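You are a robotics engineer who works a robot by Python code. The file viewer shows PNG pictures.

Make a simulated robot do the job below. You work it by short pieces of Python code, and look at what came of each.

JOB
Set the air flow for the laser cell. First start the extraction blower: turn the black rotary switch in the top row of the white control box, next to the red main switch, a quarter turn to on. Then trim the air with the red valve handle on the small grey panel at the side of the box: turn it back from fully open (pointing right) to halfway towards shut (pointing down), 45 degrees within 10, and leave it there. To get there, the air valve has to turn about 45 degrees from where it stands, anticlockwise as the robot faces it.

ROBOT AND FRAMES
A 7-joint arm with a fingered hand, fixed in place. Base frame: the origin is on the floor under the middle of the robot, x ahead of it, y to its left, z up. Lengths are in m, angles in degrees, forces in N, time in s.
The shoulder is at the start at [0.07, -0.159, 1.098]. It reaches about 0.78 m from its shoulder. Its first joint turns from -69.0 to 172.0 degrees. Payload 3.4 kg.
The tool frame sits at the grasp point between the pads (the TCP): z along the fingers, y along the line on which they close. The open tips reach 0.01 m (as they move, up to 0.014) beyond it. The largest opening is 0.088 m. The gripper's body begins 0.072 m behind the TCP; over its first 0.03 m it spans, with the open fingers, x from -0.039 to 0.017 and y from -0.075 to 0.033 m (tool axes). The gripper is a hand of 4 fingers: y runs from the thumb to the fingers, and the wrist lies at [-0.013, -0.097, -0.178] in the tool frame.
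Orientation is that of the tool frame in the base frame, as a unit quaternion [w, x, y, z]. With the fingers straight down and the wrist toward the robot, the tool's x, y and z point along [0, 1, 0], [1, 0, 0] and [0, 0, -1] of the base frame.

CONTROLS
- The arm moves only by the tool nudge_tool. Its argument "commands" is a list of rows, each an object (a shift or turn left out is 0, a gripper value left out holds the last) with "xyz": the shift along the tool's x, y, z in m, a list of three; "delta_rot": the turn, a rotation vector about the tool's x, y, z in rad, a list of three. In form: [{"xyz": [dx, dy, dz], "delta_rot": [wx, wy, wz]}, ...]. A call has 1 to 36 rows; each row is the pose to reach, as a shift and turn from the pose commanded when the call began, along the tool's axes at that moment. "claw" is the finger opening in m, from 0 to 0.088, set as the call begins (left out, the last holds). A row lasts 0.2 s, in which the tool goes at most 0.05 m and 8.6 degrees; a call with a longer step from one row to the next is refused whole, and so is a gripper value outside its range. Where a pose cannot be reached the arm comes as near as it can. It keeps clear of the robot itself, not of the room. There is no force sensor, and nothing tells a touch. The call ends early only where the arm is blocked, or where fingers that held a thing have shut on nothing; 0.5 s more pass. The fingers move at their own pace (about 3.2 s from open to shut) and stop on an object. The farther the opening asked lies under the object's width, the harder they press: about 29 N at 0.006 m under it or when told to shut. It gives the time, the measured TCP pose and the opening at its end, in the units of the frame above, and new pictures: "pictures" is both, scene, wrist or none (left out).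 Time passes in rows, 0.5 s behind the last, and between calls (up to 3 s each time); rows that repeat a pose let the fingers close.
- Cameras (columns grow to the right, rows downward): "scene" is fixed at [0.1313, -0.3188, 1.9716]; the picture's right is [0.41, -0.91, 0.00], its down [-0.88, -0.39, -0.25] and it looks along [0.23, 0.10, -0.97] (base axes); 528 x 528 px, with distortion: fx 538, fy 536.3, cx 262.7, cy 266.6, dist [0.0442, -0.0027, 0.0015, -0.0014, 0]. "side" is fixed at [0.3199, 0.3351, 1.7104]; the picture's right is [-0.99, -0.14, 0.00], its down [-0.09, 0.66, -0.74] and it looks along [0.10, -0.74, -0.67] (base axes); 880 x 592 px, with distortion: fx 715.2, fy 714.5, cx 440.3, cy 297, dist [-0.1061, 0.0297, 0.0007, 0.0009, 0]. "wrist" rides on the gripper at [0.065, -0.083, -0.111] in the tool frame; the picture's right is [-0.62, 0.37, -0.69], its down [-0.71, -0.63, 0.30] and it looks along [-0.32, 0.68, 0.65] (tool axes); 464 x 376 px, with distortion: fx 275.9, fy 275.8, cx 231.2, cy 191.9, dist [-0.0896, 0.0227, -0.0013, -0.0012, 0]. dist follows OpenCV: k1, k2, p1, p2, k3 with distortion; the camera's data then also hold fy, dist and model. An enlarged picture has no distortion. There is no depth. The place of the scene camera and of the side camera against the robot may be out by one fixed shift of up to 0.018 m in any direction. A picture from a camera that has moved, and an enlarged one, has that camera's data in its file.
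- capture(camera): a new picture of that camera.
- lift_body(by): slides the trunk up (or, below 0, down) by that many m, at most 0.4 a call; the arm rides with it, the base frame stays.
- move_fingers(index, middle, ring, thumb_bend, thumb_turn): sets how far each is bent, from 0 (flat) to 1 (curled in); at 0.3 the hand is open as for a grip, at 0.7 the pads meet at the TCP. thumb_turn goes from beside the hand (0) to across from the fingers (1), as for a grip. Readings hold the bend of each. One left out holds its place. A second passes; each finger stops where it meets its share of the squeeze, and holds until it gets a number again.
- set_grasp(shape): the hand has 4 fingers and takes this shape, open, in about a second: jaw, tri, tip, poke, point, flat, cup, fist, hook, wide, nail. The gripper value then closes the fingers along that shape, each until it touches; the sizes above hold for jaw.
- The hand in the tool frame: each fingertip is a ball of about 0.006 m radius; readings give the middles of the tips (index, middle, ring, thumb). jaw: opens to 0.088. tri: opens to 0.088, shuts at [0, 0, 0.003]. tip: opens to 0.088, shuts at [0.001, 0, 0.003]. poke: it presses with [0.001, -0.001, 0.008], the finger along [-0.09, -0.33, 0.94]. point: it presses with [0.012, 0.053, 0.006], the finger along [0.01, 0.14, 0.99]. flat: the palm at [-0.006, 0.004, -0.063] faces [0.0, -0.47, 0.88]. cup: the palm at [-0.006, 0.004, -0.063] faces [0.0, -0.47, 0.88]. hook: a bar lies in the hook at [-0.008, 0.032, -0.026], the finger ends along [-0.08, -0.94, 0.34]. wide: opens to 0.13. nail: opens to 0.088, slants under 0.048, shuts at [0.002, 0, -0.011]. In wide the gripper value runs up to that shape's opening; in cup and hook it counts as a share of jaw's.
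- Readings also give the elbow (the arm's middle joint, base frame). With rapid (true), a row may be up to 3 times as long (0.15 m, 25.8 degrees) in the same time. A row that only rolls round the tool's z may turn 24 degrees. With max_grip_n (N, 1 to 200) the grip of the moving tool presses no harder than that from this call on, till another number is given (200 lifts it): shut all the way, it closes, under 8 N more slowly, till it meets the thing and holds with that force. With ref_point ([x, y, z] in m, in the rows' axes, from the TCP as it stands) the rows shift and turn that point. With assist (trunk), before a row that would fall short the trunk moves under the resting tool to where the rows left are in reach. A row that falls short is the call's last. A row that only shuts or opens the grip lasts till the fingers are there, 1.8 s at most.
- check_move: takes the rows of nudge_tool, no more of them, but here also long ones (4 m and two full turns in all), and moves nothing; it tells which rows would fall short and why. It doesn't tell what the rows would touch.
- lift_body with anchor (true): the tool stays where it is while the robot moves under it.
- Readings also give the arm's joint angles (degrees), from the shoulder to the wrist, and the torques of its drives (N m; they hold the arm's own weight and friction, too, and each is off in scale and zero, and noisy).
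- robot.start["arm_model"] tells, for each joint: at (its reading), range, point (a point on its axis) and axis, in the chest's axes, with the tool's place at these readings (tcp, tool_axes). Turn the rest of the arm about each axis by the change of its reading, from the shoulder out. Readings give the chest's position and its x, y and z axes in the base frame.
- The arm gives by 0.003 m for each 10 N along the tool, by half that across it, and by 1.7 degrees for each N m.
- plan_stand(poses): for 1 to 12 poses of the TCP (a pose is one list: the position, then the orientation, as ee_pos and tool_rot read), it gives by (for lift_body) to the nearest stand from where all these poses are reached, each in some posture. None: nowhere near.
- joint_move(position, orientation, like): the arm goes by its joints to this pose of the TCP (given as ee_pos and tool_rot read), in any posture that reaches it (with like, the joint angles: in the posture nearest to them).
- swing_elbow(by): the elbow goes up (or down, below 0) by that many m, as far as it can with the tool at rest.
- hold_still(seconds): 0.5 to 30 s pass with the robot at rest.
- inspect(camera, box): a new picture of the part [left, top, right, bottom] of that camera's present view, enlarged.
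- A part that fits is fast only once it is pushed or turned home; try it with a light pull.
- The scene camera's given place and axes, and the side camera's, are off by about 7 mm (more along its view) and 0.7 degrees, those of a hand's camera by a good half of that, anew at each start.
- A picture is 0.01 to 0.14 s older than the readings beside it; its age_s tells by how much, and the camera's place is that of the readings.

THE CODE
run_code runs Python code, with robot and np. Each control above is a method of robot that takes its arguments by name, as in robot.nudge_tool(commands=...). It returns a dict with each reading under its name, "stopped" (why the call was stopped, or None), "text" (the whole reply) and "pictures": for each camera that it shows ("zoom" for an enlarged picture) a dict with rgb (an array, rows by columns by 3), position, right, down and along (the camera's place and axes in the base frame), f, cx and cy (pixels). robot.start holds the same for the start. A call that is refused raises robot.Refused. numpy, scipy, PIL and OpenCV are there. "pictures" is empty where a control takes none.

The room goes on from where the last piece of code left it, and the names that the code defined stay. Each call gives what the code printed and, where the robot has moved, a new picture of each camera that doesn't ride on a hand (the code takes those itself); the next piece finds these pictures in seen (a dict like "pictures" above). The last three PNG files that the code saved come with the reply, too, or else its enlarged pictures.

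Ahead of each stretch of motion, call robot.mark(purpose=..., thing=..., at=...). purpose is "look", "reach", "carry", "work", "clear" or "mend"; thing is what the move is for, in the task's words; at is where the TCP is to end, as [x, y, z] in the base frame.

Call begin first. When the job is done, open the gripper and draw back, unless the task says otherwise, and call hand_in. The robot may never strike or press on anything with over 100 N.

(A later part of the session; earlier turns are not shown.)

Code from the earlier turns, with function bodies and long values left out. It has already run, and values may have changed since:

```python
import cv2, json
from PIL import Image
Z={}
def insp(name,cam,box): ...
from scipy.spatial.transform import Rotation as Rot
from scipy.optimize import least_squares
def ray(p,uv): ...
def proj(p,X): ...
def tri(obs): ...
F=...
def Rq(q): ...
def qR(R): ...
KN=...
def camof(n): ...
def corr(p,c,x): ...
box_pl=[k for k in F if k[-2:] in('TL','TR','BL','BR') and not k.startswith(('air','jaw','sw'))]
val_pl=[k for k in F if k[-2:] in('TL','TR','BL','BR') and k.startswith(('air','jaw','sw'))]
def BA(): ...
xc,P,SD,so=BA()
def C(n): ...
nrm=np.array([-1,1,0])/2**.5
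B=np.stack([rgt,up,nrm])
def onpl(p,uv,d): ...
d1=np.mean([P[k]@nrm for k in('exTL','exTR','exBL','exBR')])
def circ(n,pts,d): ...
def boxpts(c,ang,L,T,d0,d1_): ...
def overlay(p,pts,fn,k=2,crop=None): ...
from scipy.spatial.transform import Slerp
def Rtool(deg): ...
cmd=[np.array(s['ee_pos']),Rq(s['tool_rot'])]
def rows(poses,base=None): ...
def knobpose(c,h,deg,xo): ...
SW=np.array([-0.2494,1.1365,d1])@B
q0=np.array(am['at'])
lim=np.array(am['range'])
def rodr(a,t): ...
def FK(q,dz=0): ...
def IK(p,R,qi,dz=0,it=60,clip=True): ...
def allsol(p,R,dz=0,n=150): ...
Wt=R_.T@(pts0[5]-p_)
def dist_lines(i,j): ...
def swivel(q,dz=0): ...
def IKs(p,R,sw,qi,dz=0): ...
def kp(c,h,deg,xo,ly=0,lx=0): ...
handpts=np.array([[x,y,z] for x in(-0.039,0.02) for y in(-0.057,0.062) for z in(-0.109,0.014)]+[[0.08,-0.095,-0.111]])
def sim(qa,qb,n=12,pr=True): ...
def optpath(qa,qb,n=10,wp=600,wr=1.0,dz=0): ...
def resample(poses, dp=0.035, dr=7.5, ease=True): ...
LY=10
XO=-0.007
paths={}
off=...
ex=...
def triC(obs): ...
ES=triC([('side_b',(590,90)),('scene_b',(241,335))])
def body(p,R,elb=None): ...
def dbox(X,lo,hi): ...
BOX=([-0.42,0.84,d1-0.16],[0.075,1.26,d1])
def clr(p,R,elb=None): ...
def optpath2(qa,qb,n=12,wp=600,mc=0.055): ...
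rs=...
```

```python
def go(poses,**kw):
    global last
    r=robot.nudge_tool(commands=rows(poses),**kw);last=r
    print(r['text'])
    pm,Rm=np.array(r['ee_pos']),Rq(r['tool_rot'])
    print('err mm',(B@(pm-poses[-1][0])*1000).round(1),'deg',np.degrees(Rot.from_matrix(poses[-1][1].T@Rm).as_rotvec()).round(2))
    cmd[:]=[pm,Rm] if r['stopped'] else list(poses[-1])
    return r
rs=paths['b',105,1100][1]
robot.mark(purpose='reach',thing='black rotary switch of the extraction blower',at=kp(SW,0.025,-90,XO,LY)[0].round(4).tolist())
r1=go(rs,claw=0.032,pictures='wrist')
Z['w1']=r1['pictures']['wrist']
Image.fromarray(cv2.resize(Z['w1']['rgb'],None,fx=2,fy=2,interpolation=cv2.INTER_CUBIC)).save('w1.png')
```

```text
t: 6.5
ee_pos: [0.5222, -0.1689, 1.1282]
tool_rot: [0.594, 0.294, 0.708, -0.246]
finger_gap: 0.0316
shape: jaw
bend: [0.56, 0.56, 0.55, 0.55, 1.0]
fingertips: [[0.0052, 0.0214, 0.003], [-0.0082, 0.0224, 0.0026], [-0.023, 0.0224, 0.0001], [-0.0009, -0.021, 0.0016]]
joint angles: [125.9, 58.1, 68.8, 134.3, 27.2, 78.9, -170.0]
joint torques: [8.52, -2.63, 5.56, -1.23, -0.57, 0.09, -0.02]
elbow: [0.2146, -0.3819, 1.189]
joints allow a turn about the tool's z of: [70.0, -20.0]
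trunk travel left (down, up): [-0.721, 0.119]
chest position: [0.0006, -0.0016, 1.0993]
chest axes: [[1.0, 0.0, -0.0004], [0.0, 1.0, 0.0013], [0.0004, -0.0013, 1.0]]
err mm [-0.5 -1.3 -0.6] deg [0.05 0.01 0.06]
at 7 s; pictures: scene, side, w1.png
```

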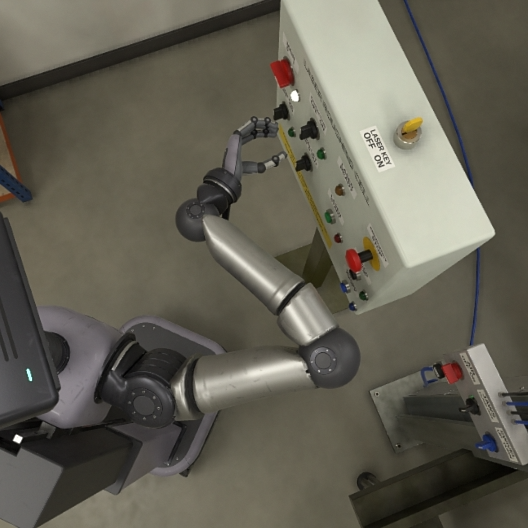

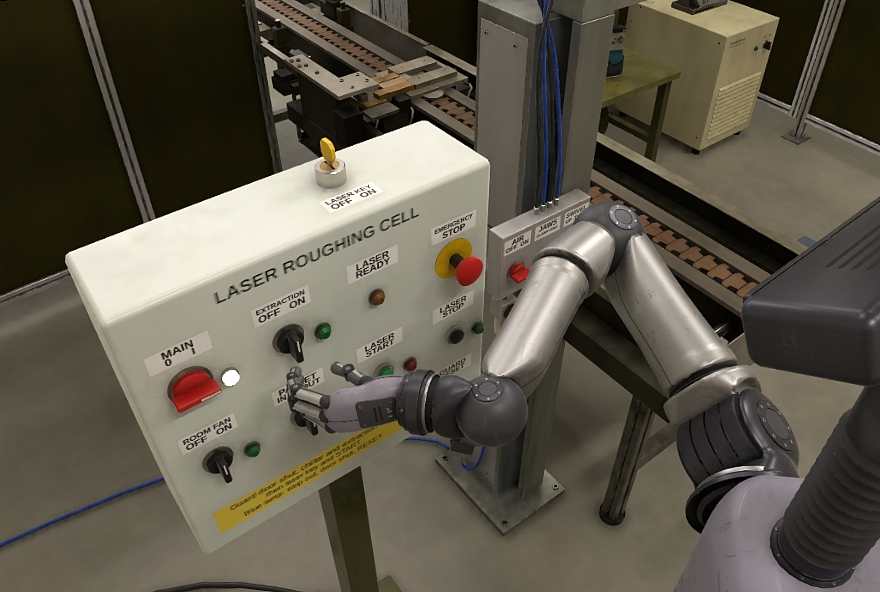

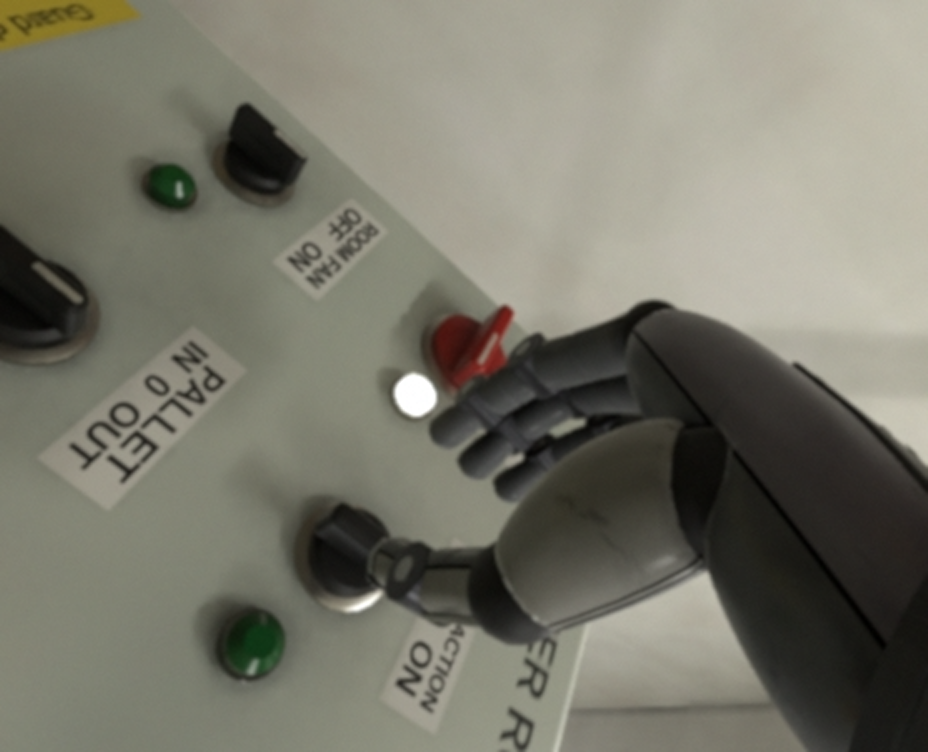

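```python
def tipsof(r): return np.array(r['fingertips'])@Rq(r['tool_rot']).T+r['ee_pos']
t1=tipsof(r1)
insp('scene_h1','scene',[235,100,323,188]);insp('side_h1','side',[250,315,397,413])
def showtips(n,T,k=2):
    im=cv2.resize(Z[n]['rgb'],None,fx=k,fy=k,interpolation=cv2.INTER_CUBIC);c=C(n)
    im=(255*(im/255.)**0.7).astype(np.uint8)
    uv=proj(c,T);print(n,uv)
    for t,(u,v) in zip(T,uv):
        r=0.0062*c['f']/((t-c['position'])@c['along'])
        cv2.circle(im,(int(k*u),int(k*v)),int(k*r),(255,0,0),1)
    Image.fromarray(im).save(n+'_o.png');return im
showtips('scene_h1',t1);showtips('side_h1',t1,1.5)
im=showtips('w1',t1,3)
for k in['exBR','exTR','exBL','rfTL','rfTR','rfBL','rfBR','yTL','green']:
    uv=proj(C('w1'),P[k]);print(k,uv*3+1);cv2.drawMarker(im,tuple(int(a) for a in uv*3+1),(0,255,255),cv2.MARKER_CROSS,8)
Image.fromarray(im).save('w1_o.png')
```

```text
scene_h1 (528, 528, 3) {'position': array([ 0.1313, -0.3188,  1.9716]), 'right': array([ 0.4069, -0.9135,  0.    ]), 'down': array([-0.8848, -0.3941, -0.2487]), 'along': array([ 0.2272,  0.1012, -0.9686]), 'f': 3230.7, 'cx': 166.1, 'cy': 1000.9, 'age_s': 0.087}
side_h1 (587, 880, 3) {'position': array([0.3199, 0.3351, 1.7104]), 'right': array([-0.9903, -0.1386,  0.    ]), 'down': array([-0.0928,  0.663 , -0.7429]), 'along': array([ 0.103 , -0.7357, -0.6694]), 'f': 4221.1, 'cx': 1135.5, 'cy': -106.1, 'age_s': 0.079}
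scene_h1 [[229.1594 206.7995]
 [235.006  179.6266]
 [236.3872 153.7788]
 [281.9124 323.4493]]
side_h1 [[312.9427 454.6234]
 [292.9653 402.2263]
 [281.055  345.6693]
 [511.7429 328.592 ]]
w1 [[219.4065 212.3746]
 [234.1585 226.0015]
 [251.3015 240.7906]
 [195.7797 276.8339]]
exBR [ 561.9005 1050.4486]
exTR [ 644.1781 1104.2808]
exBL [677.6101 808.7535]
rfTL [580.7418 351.7967]
rfTR [472.7999 455.5856]
rfBL [525.7488 299.906 ]
rfBR [405.1748 395.7708]
yTL [213.1981  29.8154]
green [387.8017 963.6881]
at 7 s; pictures: scene_h1_o.png, side_h1_o.png, w1_o.png
```

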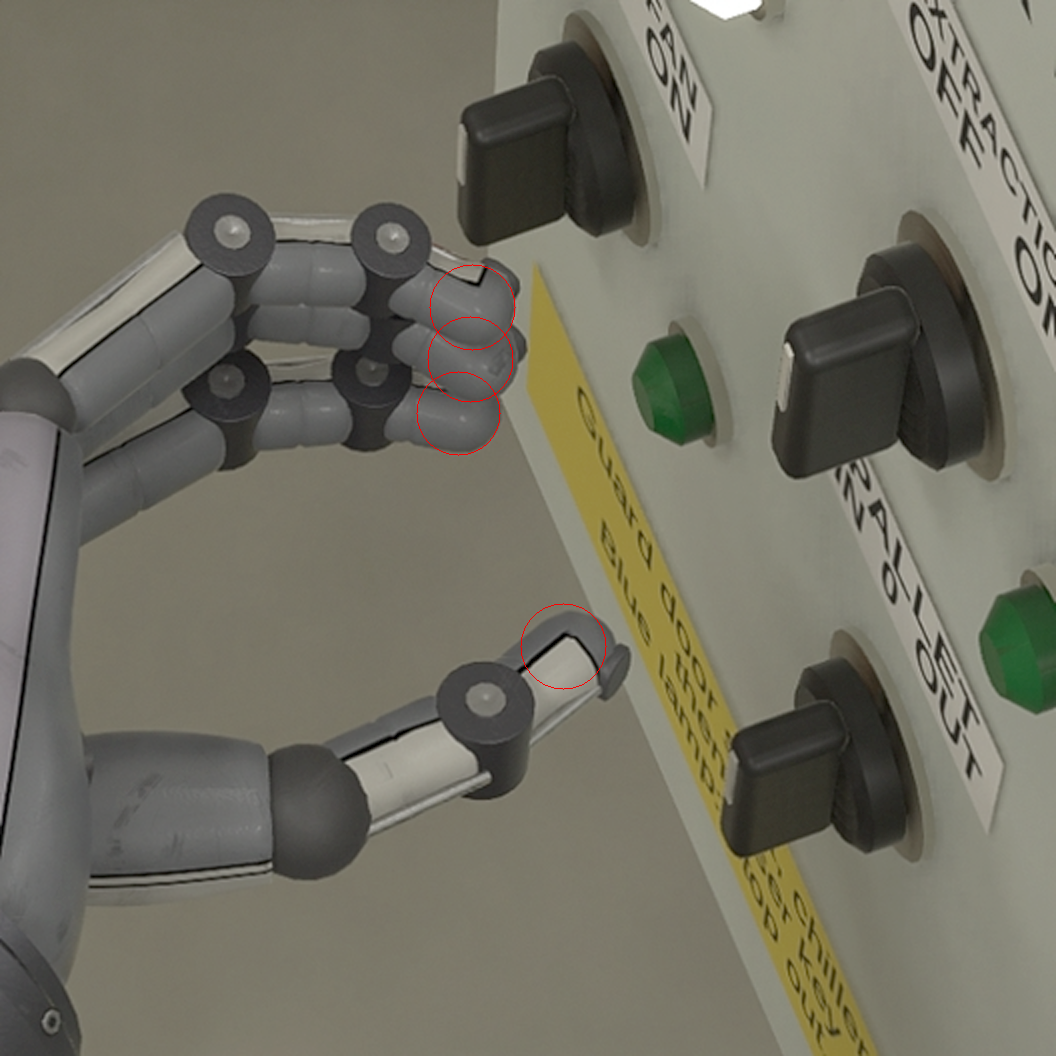

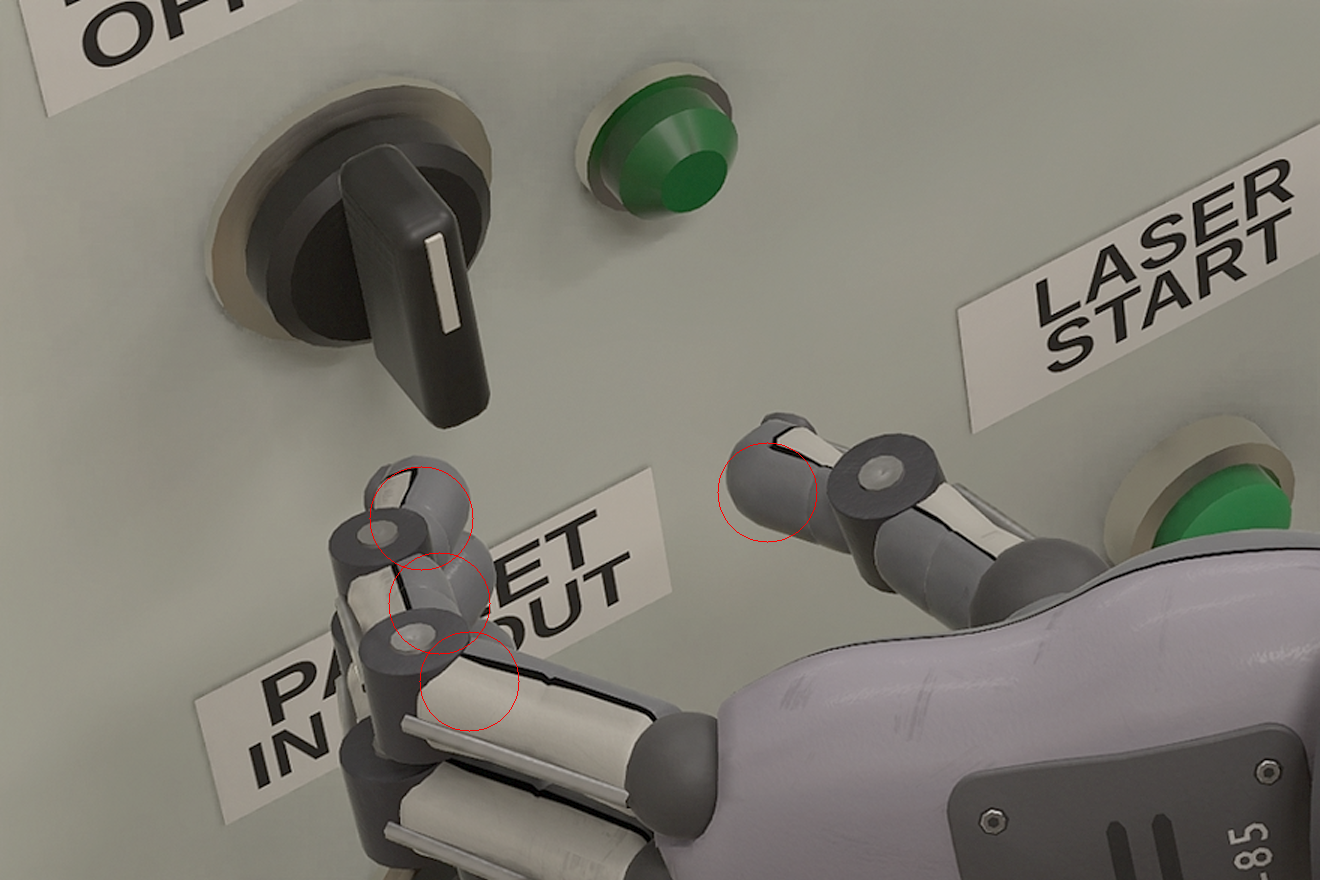

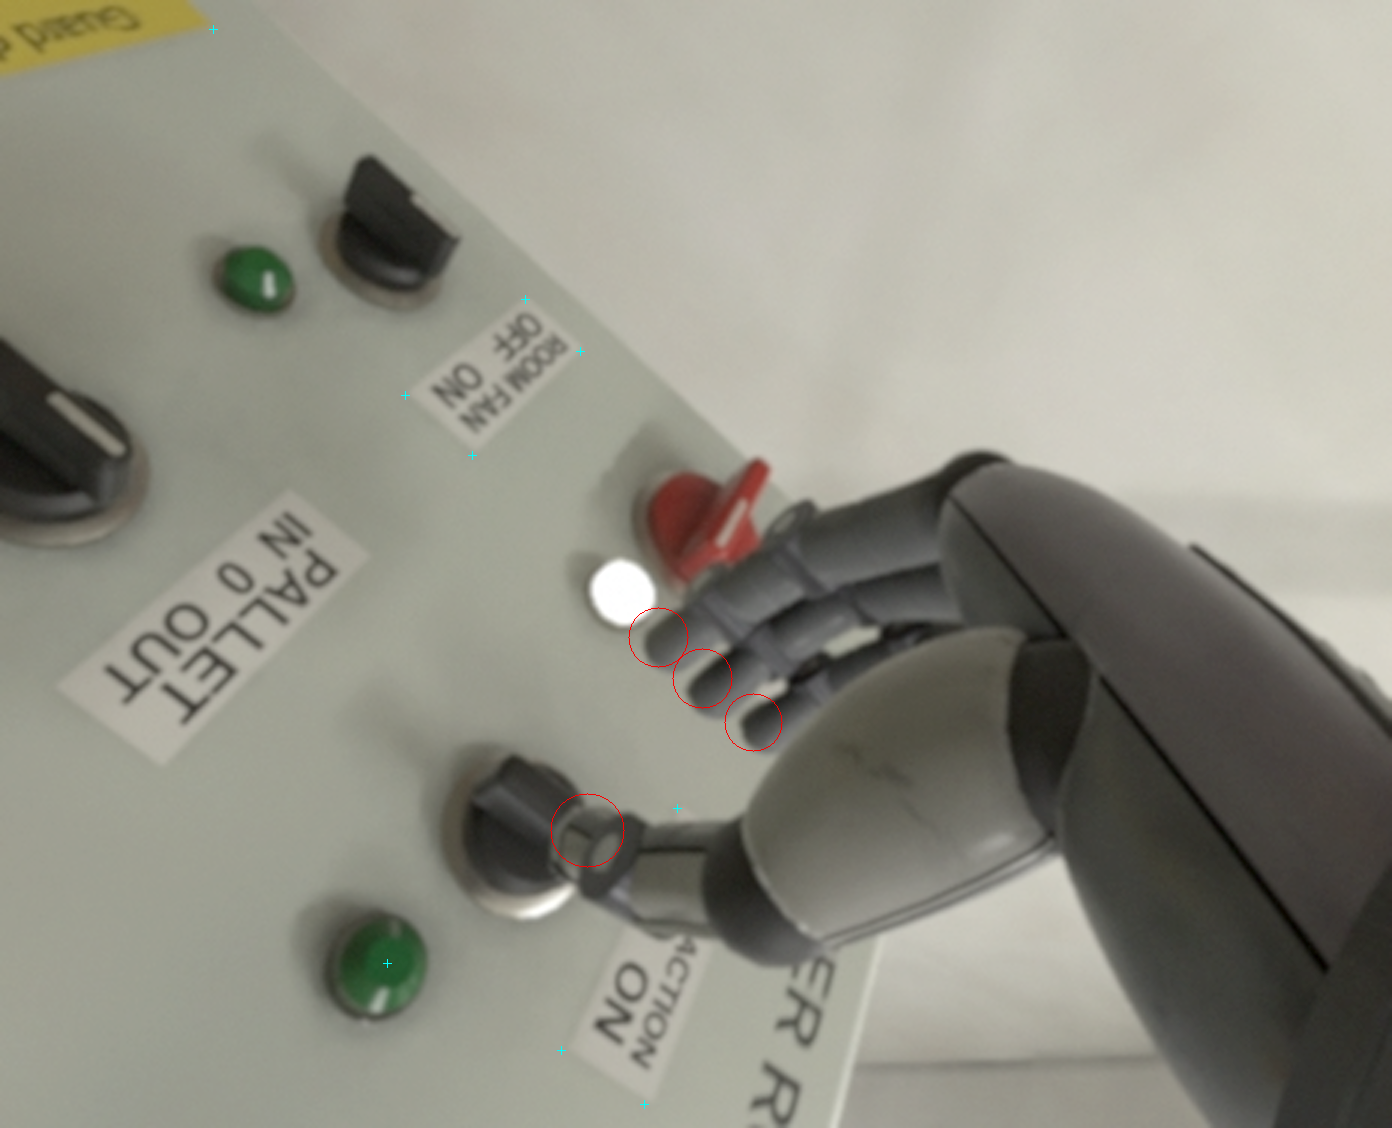

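```python
KN+=[(t1[0],'scene_h1',(229.5,207),0.0007),(t1[1],'scene_h1',(238,179),0.0007),(t1[2],'scene_h1',(237,151.5),0.0007),(t1[3],'scene_h1',(286,326),0.0007),
     (t1[2],'side_h1',(280,337),0.0007),(t1[3],'side_h1',(516,316),0.0007)]
for k,uv in{'exBR':(570,1045),'exTR':(650,1099),'rfTL':(582,347),'rfTR':(477,451),'rfBR':(410,394),'rfBL':(528,297),'yTL':(211,24)}.items():
    F[k].append(('w1',((uv[0]-1)/3,(uv[1]-1)/3)))
for k,a,b in(('plTL',(194,701),(371,555)),('plTR',(651,466),(161,765)),('plBR',(672,592),(55,687)),('plBL',(226,825),(290,489))):
    F[k]=[('side_h1',(a[0]/1.5,a[1]/1.5)),('w1',((b[0]-1)/3,(b[1]-1)/3))];box_pl.append(k)
xc,P,SD,so=BA();print(so.cost)
d1=np.mean([P[k]@nrm for k in('exTL','exTR','exBL','exBR')]); d2=np.mean([P[k]@nrm for k in val_pl[:4]])
m=B@P['mark'];v=B@P['vmark'];print(m,SD['mark'],v,SD['vmark'],d1,d2)
SW=np.array([m[0],m[1]-0.0086,d1])@B;VA=np.array([v[0]-0.009,v[1]+0.0005,d2])@B
# blade root (top of the disc)
print('root',B@triC([('scene_h1',(905/2,303/2)),('side_h1',(367/1.5,153/1.5))])-B@SW)
H=0.0235
ins=[kp(SW,h,-90,XO,LY) for h in(0.064,0.052,0.039,0.029,0.0245,H)]
trn=[kp(SW,H,a,XO,LY) for a in np.linspace(-90,4,15)[1:]]
print(robot.check_move(commands=rows(ins+trn))['text'])
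shut=np.array([[0.005,0.0105,0.003],[-0.009,0.0105,0.003],[-0.023,0.0105,0],[0,-0.0105,0.003]])
print((shut@ins[-1][1].T+ins[-1][0]-SW)@B.T)
print([np.round(clr(*p),3) for p in trn[::3]])
```

```text
35.05837880402912
[-0.25    1.1444 -0.5308] [0.0005 0.0004 0.0006] [ 0.2335  0.9151 -0.6571] [0.0014 0.0018 0.0022] -0.5588892886288217 -0.6851067172767966
root [0.     0.0177 0.0104]
every row is in reach
fingertips at the last pose, as now bent (base frame): [[0.564, -0.194, 1.159], [0.556, -0.205, 1.158], [0.545, -0.215, 1.158], [0.562, -0.195, 1.114]]
[[-0.0105 -0.0123  0.0226]
 [-0.0105  0.0014  0.0202]
 [-0.0105  0.0158  0.0207]
 [ 0.0105 -0.0074  0.0218]]
[array([0.15 , 0.043]), array([0.147, 0.043]), array([0.158, 0.043]), array([0.167, 0.043]), array([0.171, 0.043])]
at 7 s; pictures: scene, side
```

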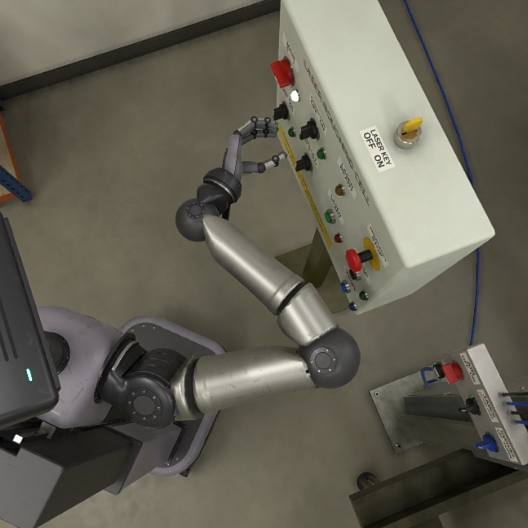

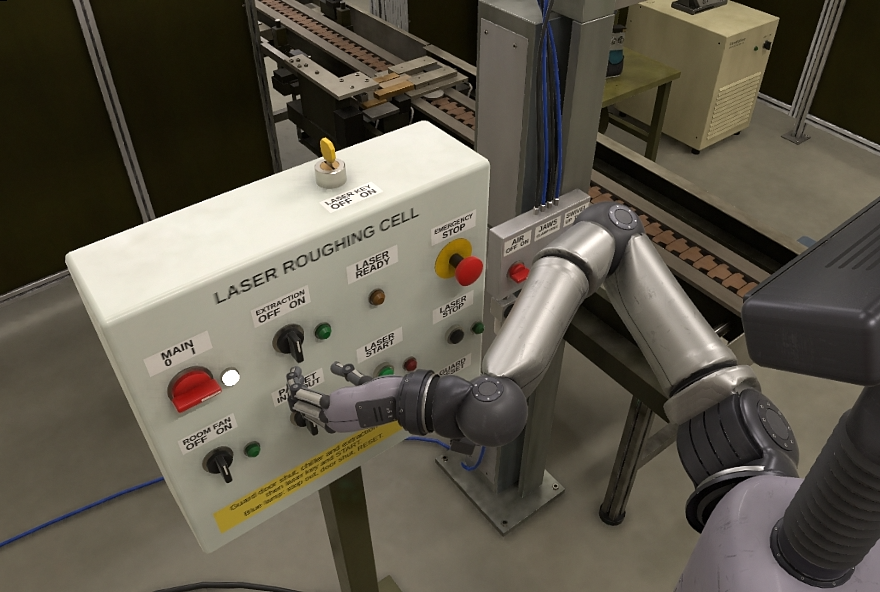

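```python
cmd[:]=[np.array(r1['ee_pos']),Rq(r1['tool_rot'])]
H=0.0225;XO=-0.008
ins=[kp(SW,h,-90,XO,LY) for h in(0.063,0.050,0.036,0.026,H)]
r=go(ins)
r2=go([ins[-1]],claw=0.0,max_grip_n=25,pictures='wrist')
insp('scene_h2','scene',[255,85,343,173]);insp('side_h2','side',[230,300,377,398])
Image.fromarray(cv2.resize(r2['pictures']['wrist']['rgb'],None,fx=2,fy=2,interpolation=cv2.INTER_CUBIC)).save('w2.png')
```

```text
t: 7.9
ee_pos: [0.5561, -0.2001, 1.1307]
tool_rot: [0.594, 0.294, 0.708, -0.246]
finger_gap: 0.0316
shape: jaw
bend: [0.56, 0.56, 0.55, 0.55, 1.0]
fingertips: [[0.0052, 0.0214, 0.003], [-0.0082, 0.0224, 0.0026], [-0.023, 0.0224, 0.0001], [-0.0009, -0.021, 0.0016]]
joint angles: [137.4, 57.7, 53.5, 127.4, 26.8, 66.9, -167.2]
joint torques: [8.38, -3.64, 5.31, -1.91, -0.51, -0.05, 0.01]
elbow: [0.1959, -0.3862, 1.2114]
joints allow a turn about the tool's z of: [160.0, -20.0]
trunk travel left (down, up): [-0.721, 0.119]
chest position: [0.0002, -0.001, 1.099]
chest axes: [[1.0, 0.0, -0.0004], [0.0, 1.0, 0.0013], [0.0004, -0.0013, 1.0]]
err mm [-1.7  2.8  0.3] deg [0.05 0.03 0.06]
t: 9.9
ee_pos: [0.5566, -0.2002, 1.1306]
tool_rot: [0.593, 0.293, 0.708, -0.247]
finger_gap: 0.0029
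shape: jaw
bend: [0.7, 0.7, 0.7, 0.66, 1.0]
fingertips: [[0.0048, 0.0065, 0.0026], [-0.0091, 0.0064, 0.0026], [-0.0232, 0.0053, 0.0005], [-0.0001, -0.0088, 0.0021]]
joint angles: [137.4, 57.7, 53.5, 127.4, 26.9, 66.8, -167.3]
joint torques: [8.04, -3.13, 5.29, -1.41, -0.31, 0.12, 0.02]
elbow: [0.1959, -0.3862, 1.2114]
joints allow a turn about the tool's z of: [160.0, -20.0]
trunk travel left (down, up): [-0.721, 0.119]
chest position: [0.0005, -0.001, 1.099]
chest axes: [[1.0, 0.0, -0.0006], [0.0, 1.0, 0.0013], [0.0006, -0.0013, 1.0]]
err mm [-2.   2.7 -0.1] deg [ 0.09  0.05 -0.11]
scene_h2 (528, 528, 3) {'position': array([ 0.1313, -0.3188,  1.9716]), 'right': array([ 0.4069, -0.9135,  0.    ]), 'down': array([-0.8848, -0.3941, -0.2487]), 'along': array([ 0.2272,  0.1012, -0.9686]), 'f': 3233.7, 'cx': 45.9, 'cy': 1091.4, 'age_s': 0.105}
side_h2 (587, 880, 3) {'position': array([0.3199, 0.3351, 1.7104]), 'right': array([-0.9903, -0.1386,  0.    ]), 'down': array([-0.0928,  0.663 , -0.7429]), 'along': array([ 0.103 , -0.7357, -0.6694]), 'f': 4209.1, 'cx': 1252.6, 'cy': -16.3, 'age_s': 0.098}
at 10 s; pictures: scene, side, scene_h2.png, side_h2.png, w2.png
```

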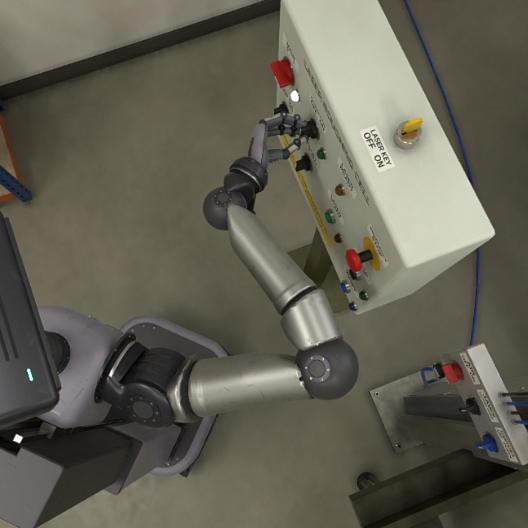

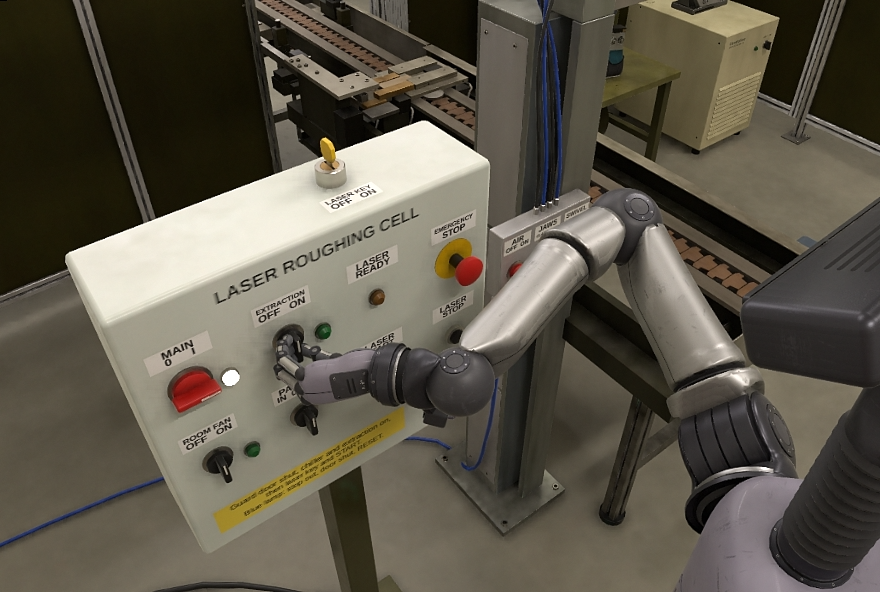

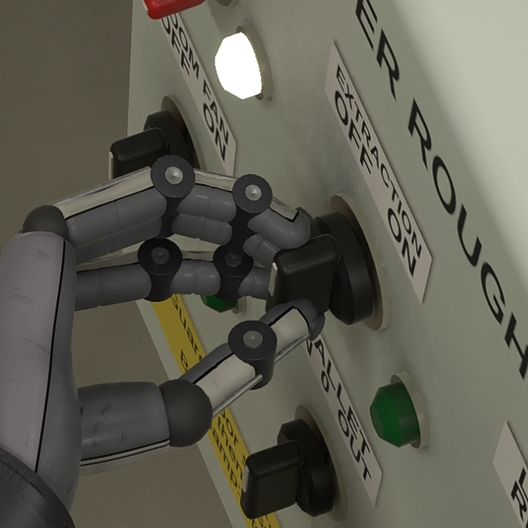

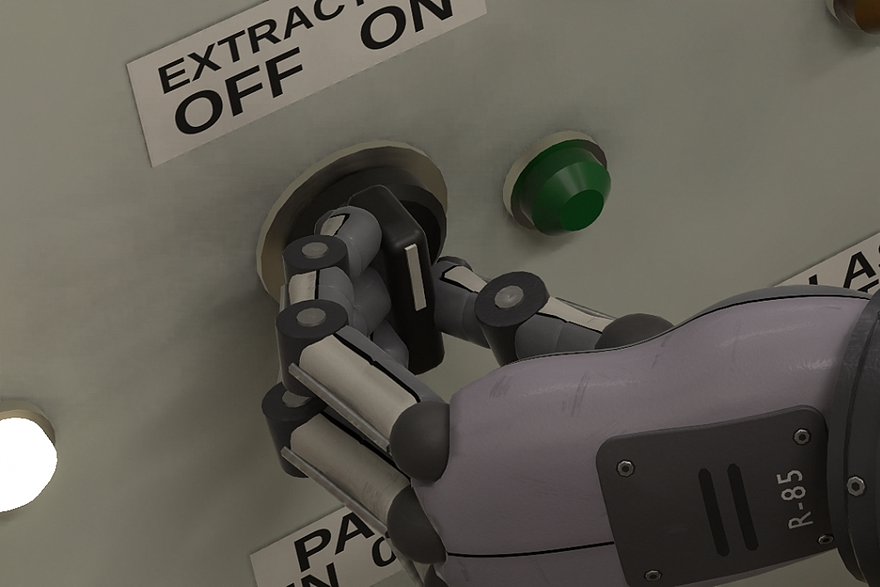

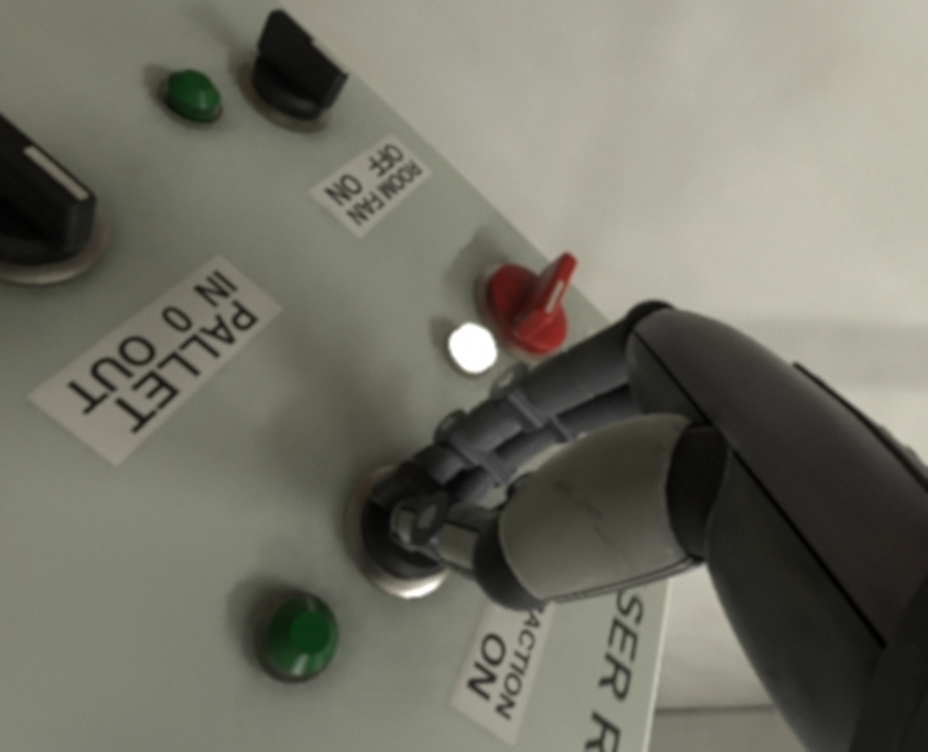

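```python
t2=tipsof(r2)
showtips('scene_h2',t2);showtips('side_h2',t2,1.5)
print((t2-SW)@B.T)
```

```text
scene_h2 [[276.1852 277.2223]
 [287.3518 251.6711]
 [293.6177 229.7431]
 [298.3034 313.8447]]
side_h2 [[373.9103 348.2716]
 [357.7646 290.8173]
 [350.7466 233.987 ]
 [440.5234 294.3315]]
[[-0.0085 -0.0103  0.022 ]
 [-0.0084  0.0033  0.0196]
 [-0.0073  0.0176  0.0192]
 [ 0.0068 -0.0054  0.0217]]
at 10 s; pictures: scene_h2_o.png, side_h2_o.png
```

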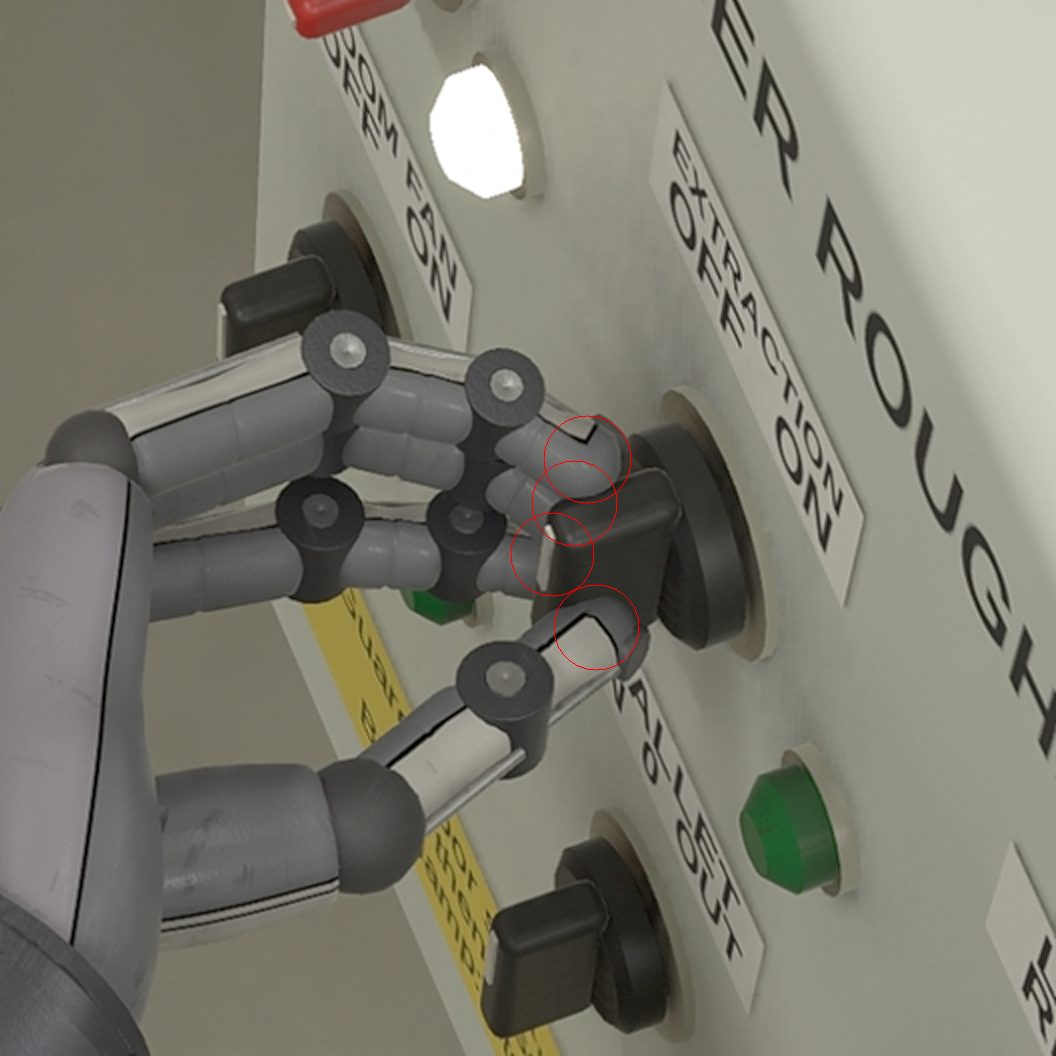

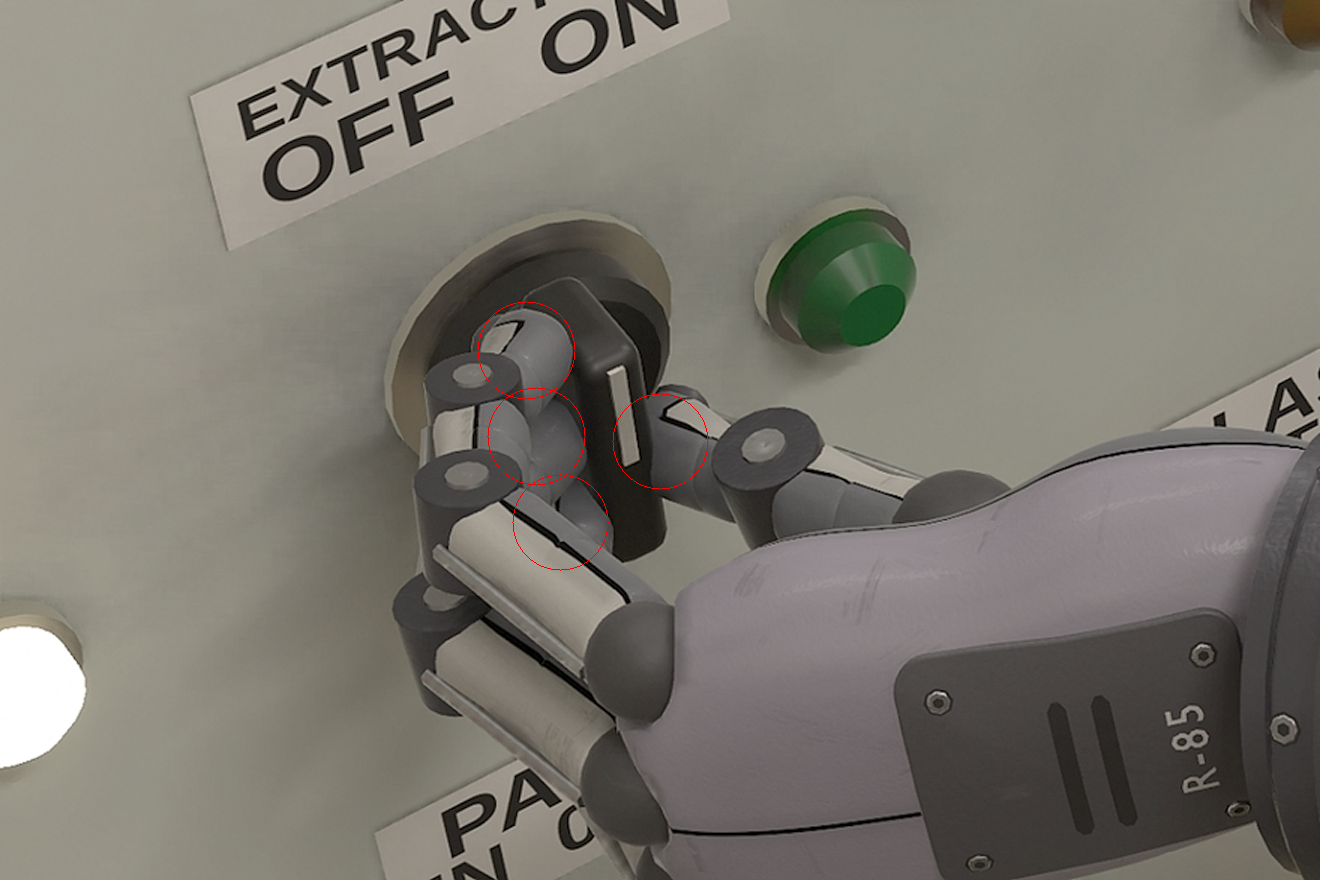

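```python
cmd[0]=cmd[0]+np.array([-0.001,0.0015,0])@B
def about(c,pose,deg):
    Rr=rodr(-nrm,np.radians(deg));return (c+Rr@(pose[0]-c),Rr@pose[1])
g=tuple(cmd)
trn=resample([about(SW,g,a) for a in np.linspace(0,92,93)],dr=7)
print(len(trn),robot.check_move(commands=rows(trn))['text'])
robot.mark(purpose='work',thing='black rotary switch of the extraction blower',at=trn[-1][0].round(4).tolist())
r3=go(trn,pictures='wrist')
insp('scene_h3','scene',[255,85,343,173]);insp('side_h3','side',[230,300,377,398])
Image.fromarray(cv2.resize(r3['pictures']['wrist']['rgb'],None,fx=2,fy=2,interpolation=cv2.INTER_CUBIC)).save('w3.png')
```

```text
15 every row is in reach
fingertips at the last pose, as now bent (base frame): [[0.563, -0.194, 1.143], [0.556, -0.205, 1.143], [0.545, -0.216, 1.142], [0.56, -0.198, 1.128]]
t: 13.4
ee_pos: [0.5586, -0.1965, 1.1359]
tool_rot: [0.624, 0.63, 0.317, 0.336]
finger_gap: 0.0028
shape: jaw
bend: [0.7, 0.7, 0.69, 0.66, 1.0]
fingertips: [[0.0048, 0.0065, 0.0026], [-0.0084, 0.007, 0.0031], [-0.0228, 0.0065, 0.0006], [-0.0001, -0.0088, 0.0021]]
joint angles: [102.8, 47.4, 64.0, 117.1, -33.4, 112.0, -81.0]
joint torques: [8.89, -2.25, 5.24, 0.62, -0.3, -0.44, 0.22]
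elbow: [0.2765, -0.3471, 1.1306]
joints allow a turn about the tool's z of: [90.0, -120.0]
trunk travel left (down, up): [-0.721, 0.119]
chest position: [-0.0002, -0.0017, 1.0968]
chest axes: [[1.0, 0.0, -0.0003], [0.0, 1.0, 0.002], [0.0003, -0.002, 1.0]]
err mm [ 0.3 -1.1  1.1] deg [ 0.07  0.02 -0.38]
scene_h3 (528, 528, 3) {'position': array([ 0.1313, -0.3188,  1.9716]), 'right': array([ 0.4069, -0.9135,  0.    ]), 'down': array([-0.8848, -0.3941, -0.2487]), 'along': array([ 0.2272,  0.1012, -0.9686]), 'f': 3233.7, 'cx': 45.9, 'cy': 1091.4, 'age_s': 0.081}
side_h3 (587, 880, 3) {'position': array([0.3199, 0.3351, 1.7104]), 'right': array([-0.9903, -0.1386,  0.    ]), 'down': array([-0.0928,  0.663 , -0.7429]), 'along': array([ 0.103 , -0.7357, -0.6694]), 'f': 4209.1, 'cx': 1252.6, 'cy': -16.3, 'age_s': 0.073}
at 13 s; pictures: scene, side, scene_h3.png, side_h3.png, w3.png
```

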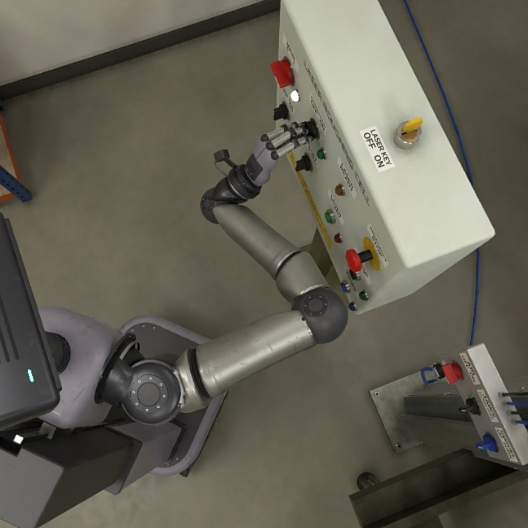

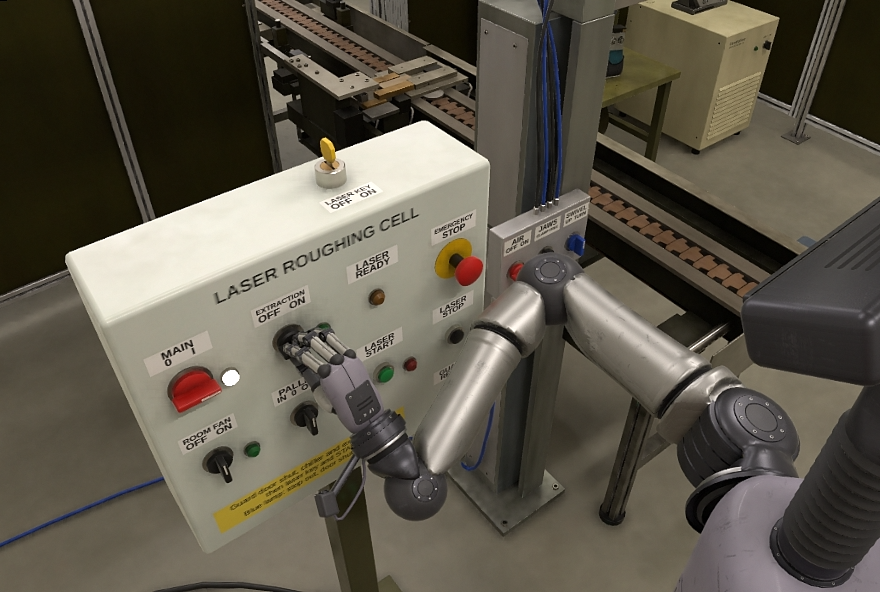

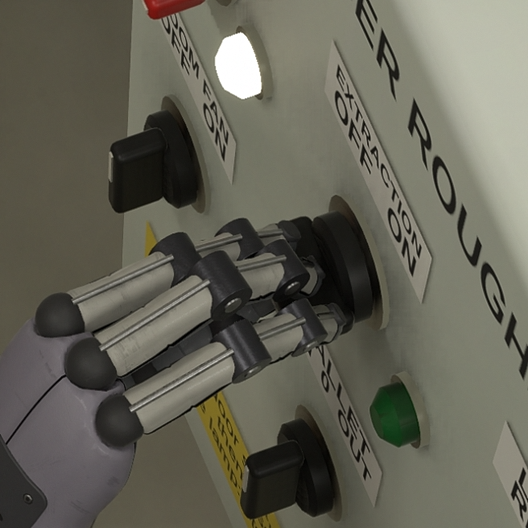

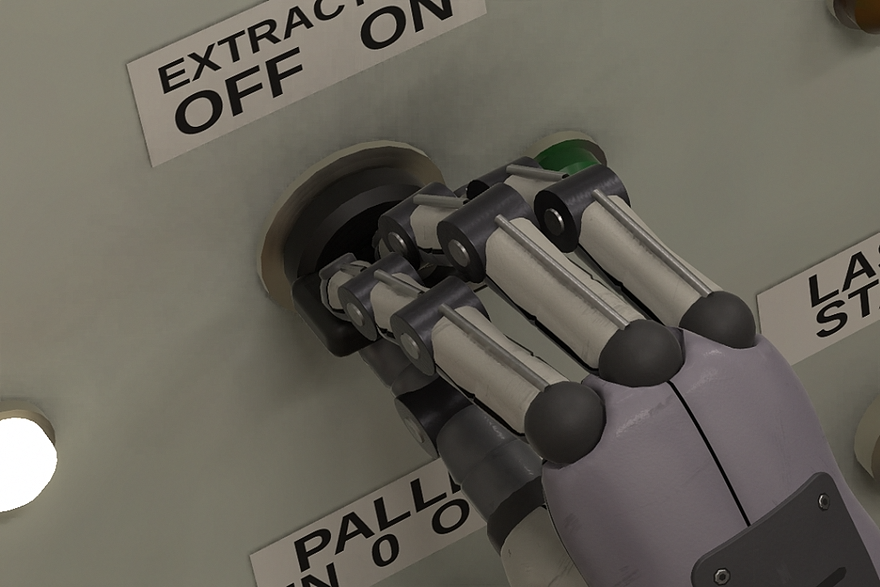

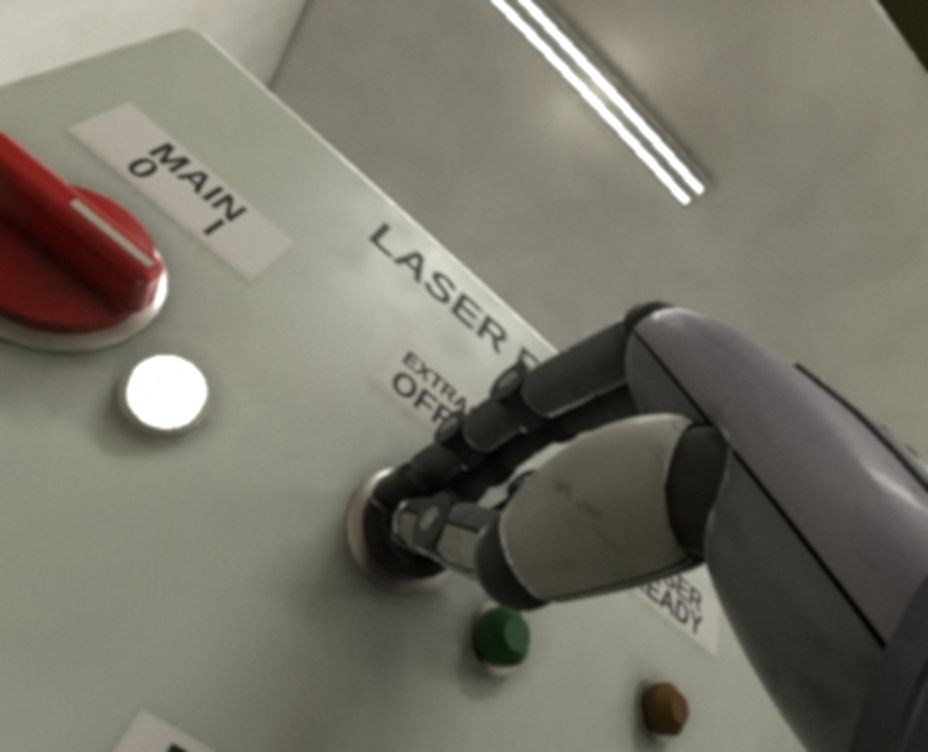

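```python
insp('wrist_h3','wrist',[160,215,270,305]);insp('side_h3','side',[230,300,377,398]);insp('scene_h3','scene',[255,85,343,173])
c=(B@SW)[:2]
ims=[]
for a in(75,90):
    b=boxpts(c,np.radians(a),0.034,0.008,d1+0.0104,d1+0.0275)
    ims.append(np.hstack([overlay(C(n),b,None,k) for n,k in(('side_h3',2),('scene_h3',3),('wrist_h3',1.5))]))
Image.fromarray(np.vstack(ims)).save('o3.png')
```

```text
wrist_h3 (380, 464, 3) {'position': array([ 0.5074, -0.0787,  1.0538]), 'right': array([-0.9302, -0.1163,  0.3483]), 'down': array([-0.1489, -0.7475, -0.6473]), 'along': array([ 0.3356, -0.654 ,  0.678 ]), 'f': 1134.1, 'cx': 299.9, 'cy': -95.3, 'age_s': 0.038}
side_h3 (587, 880, 3) {'position': array([0.3199, 0.3351, 1.7104]), 'right': array([-0.9903, -0.1386,  0.    ]), 'down': array([-0.0928,  0.663 , -0.7429]), 'along': array([ 0.103 , -0.7357, -0.6694]), 'f': 4209.1, 'cx': 1252.6, 'cy': -16.3, 'age_s': 0.073}
scene_h3 (528, 528, 3) {'position': array([ 0.1313, -0.3188,  1.9716]), 'right': array([ 0.4069, -0.9135,  0.    ]), 'down': array([-0.8848, -0.3941, -0.2487]), 'along': array([ 0.2272,  0.1012, -0.9686]), 'f': 3233.7, 'cx': 45.9, 'cy': 1091.4, 'age_s': 0.081}
at 13 s; pictures: side_h3.png, scene_h3.png, o3.png
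```

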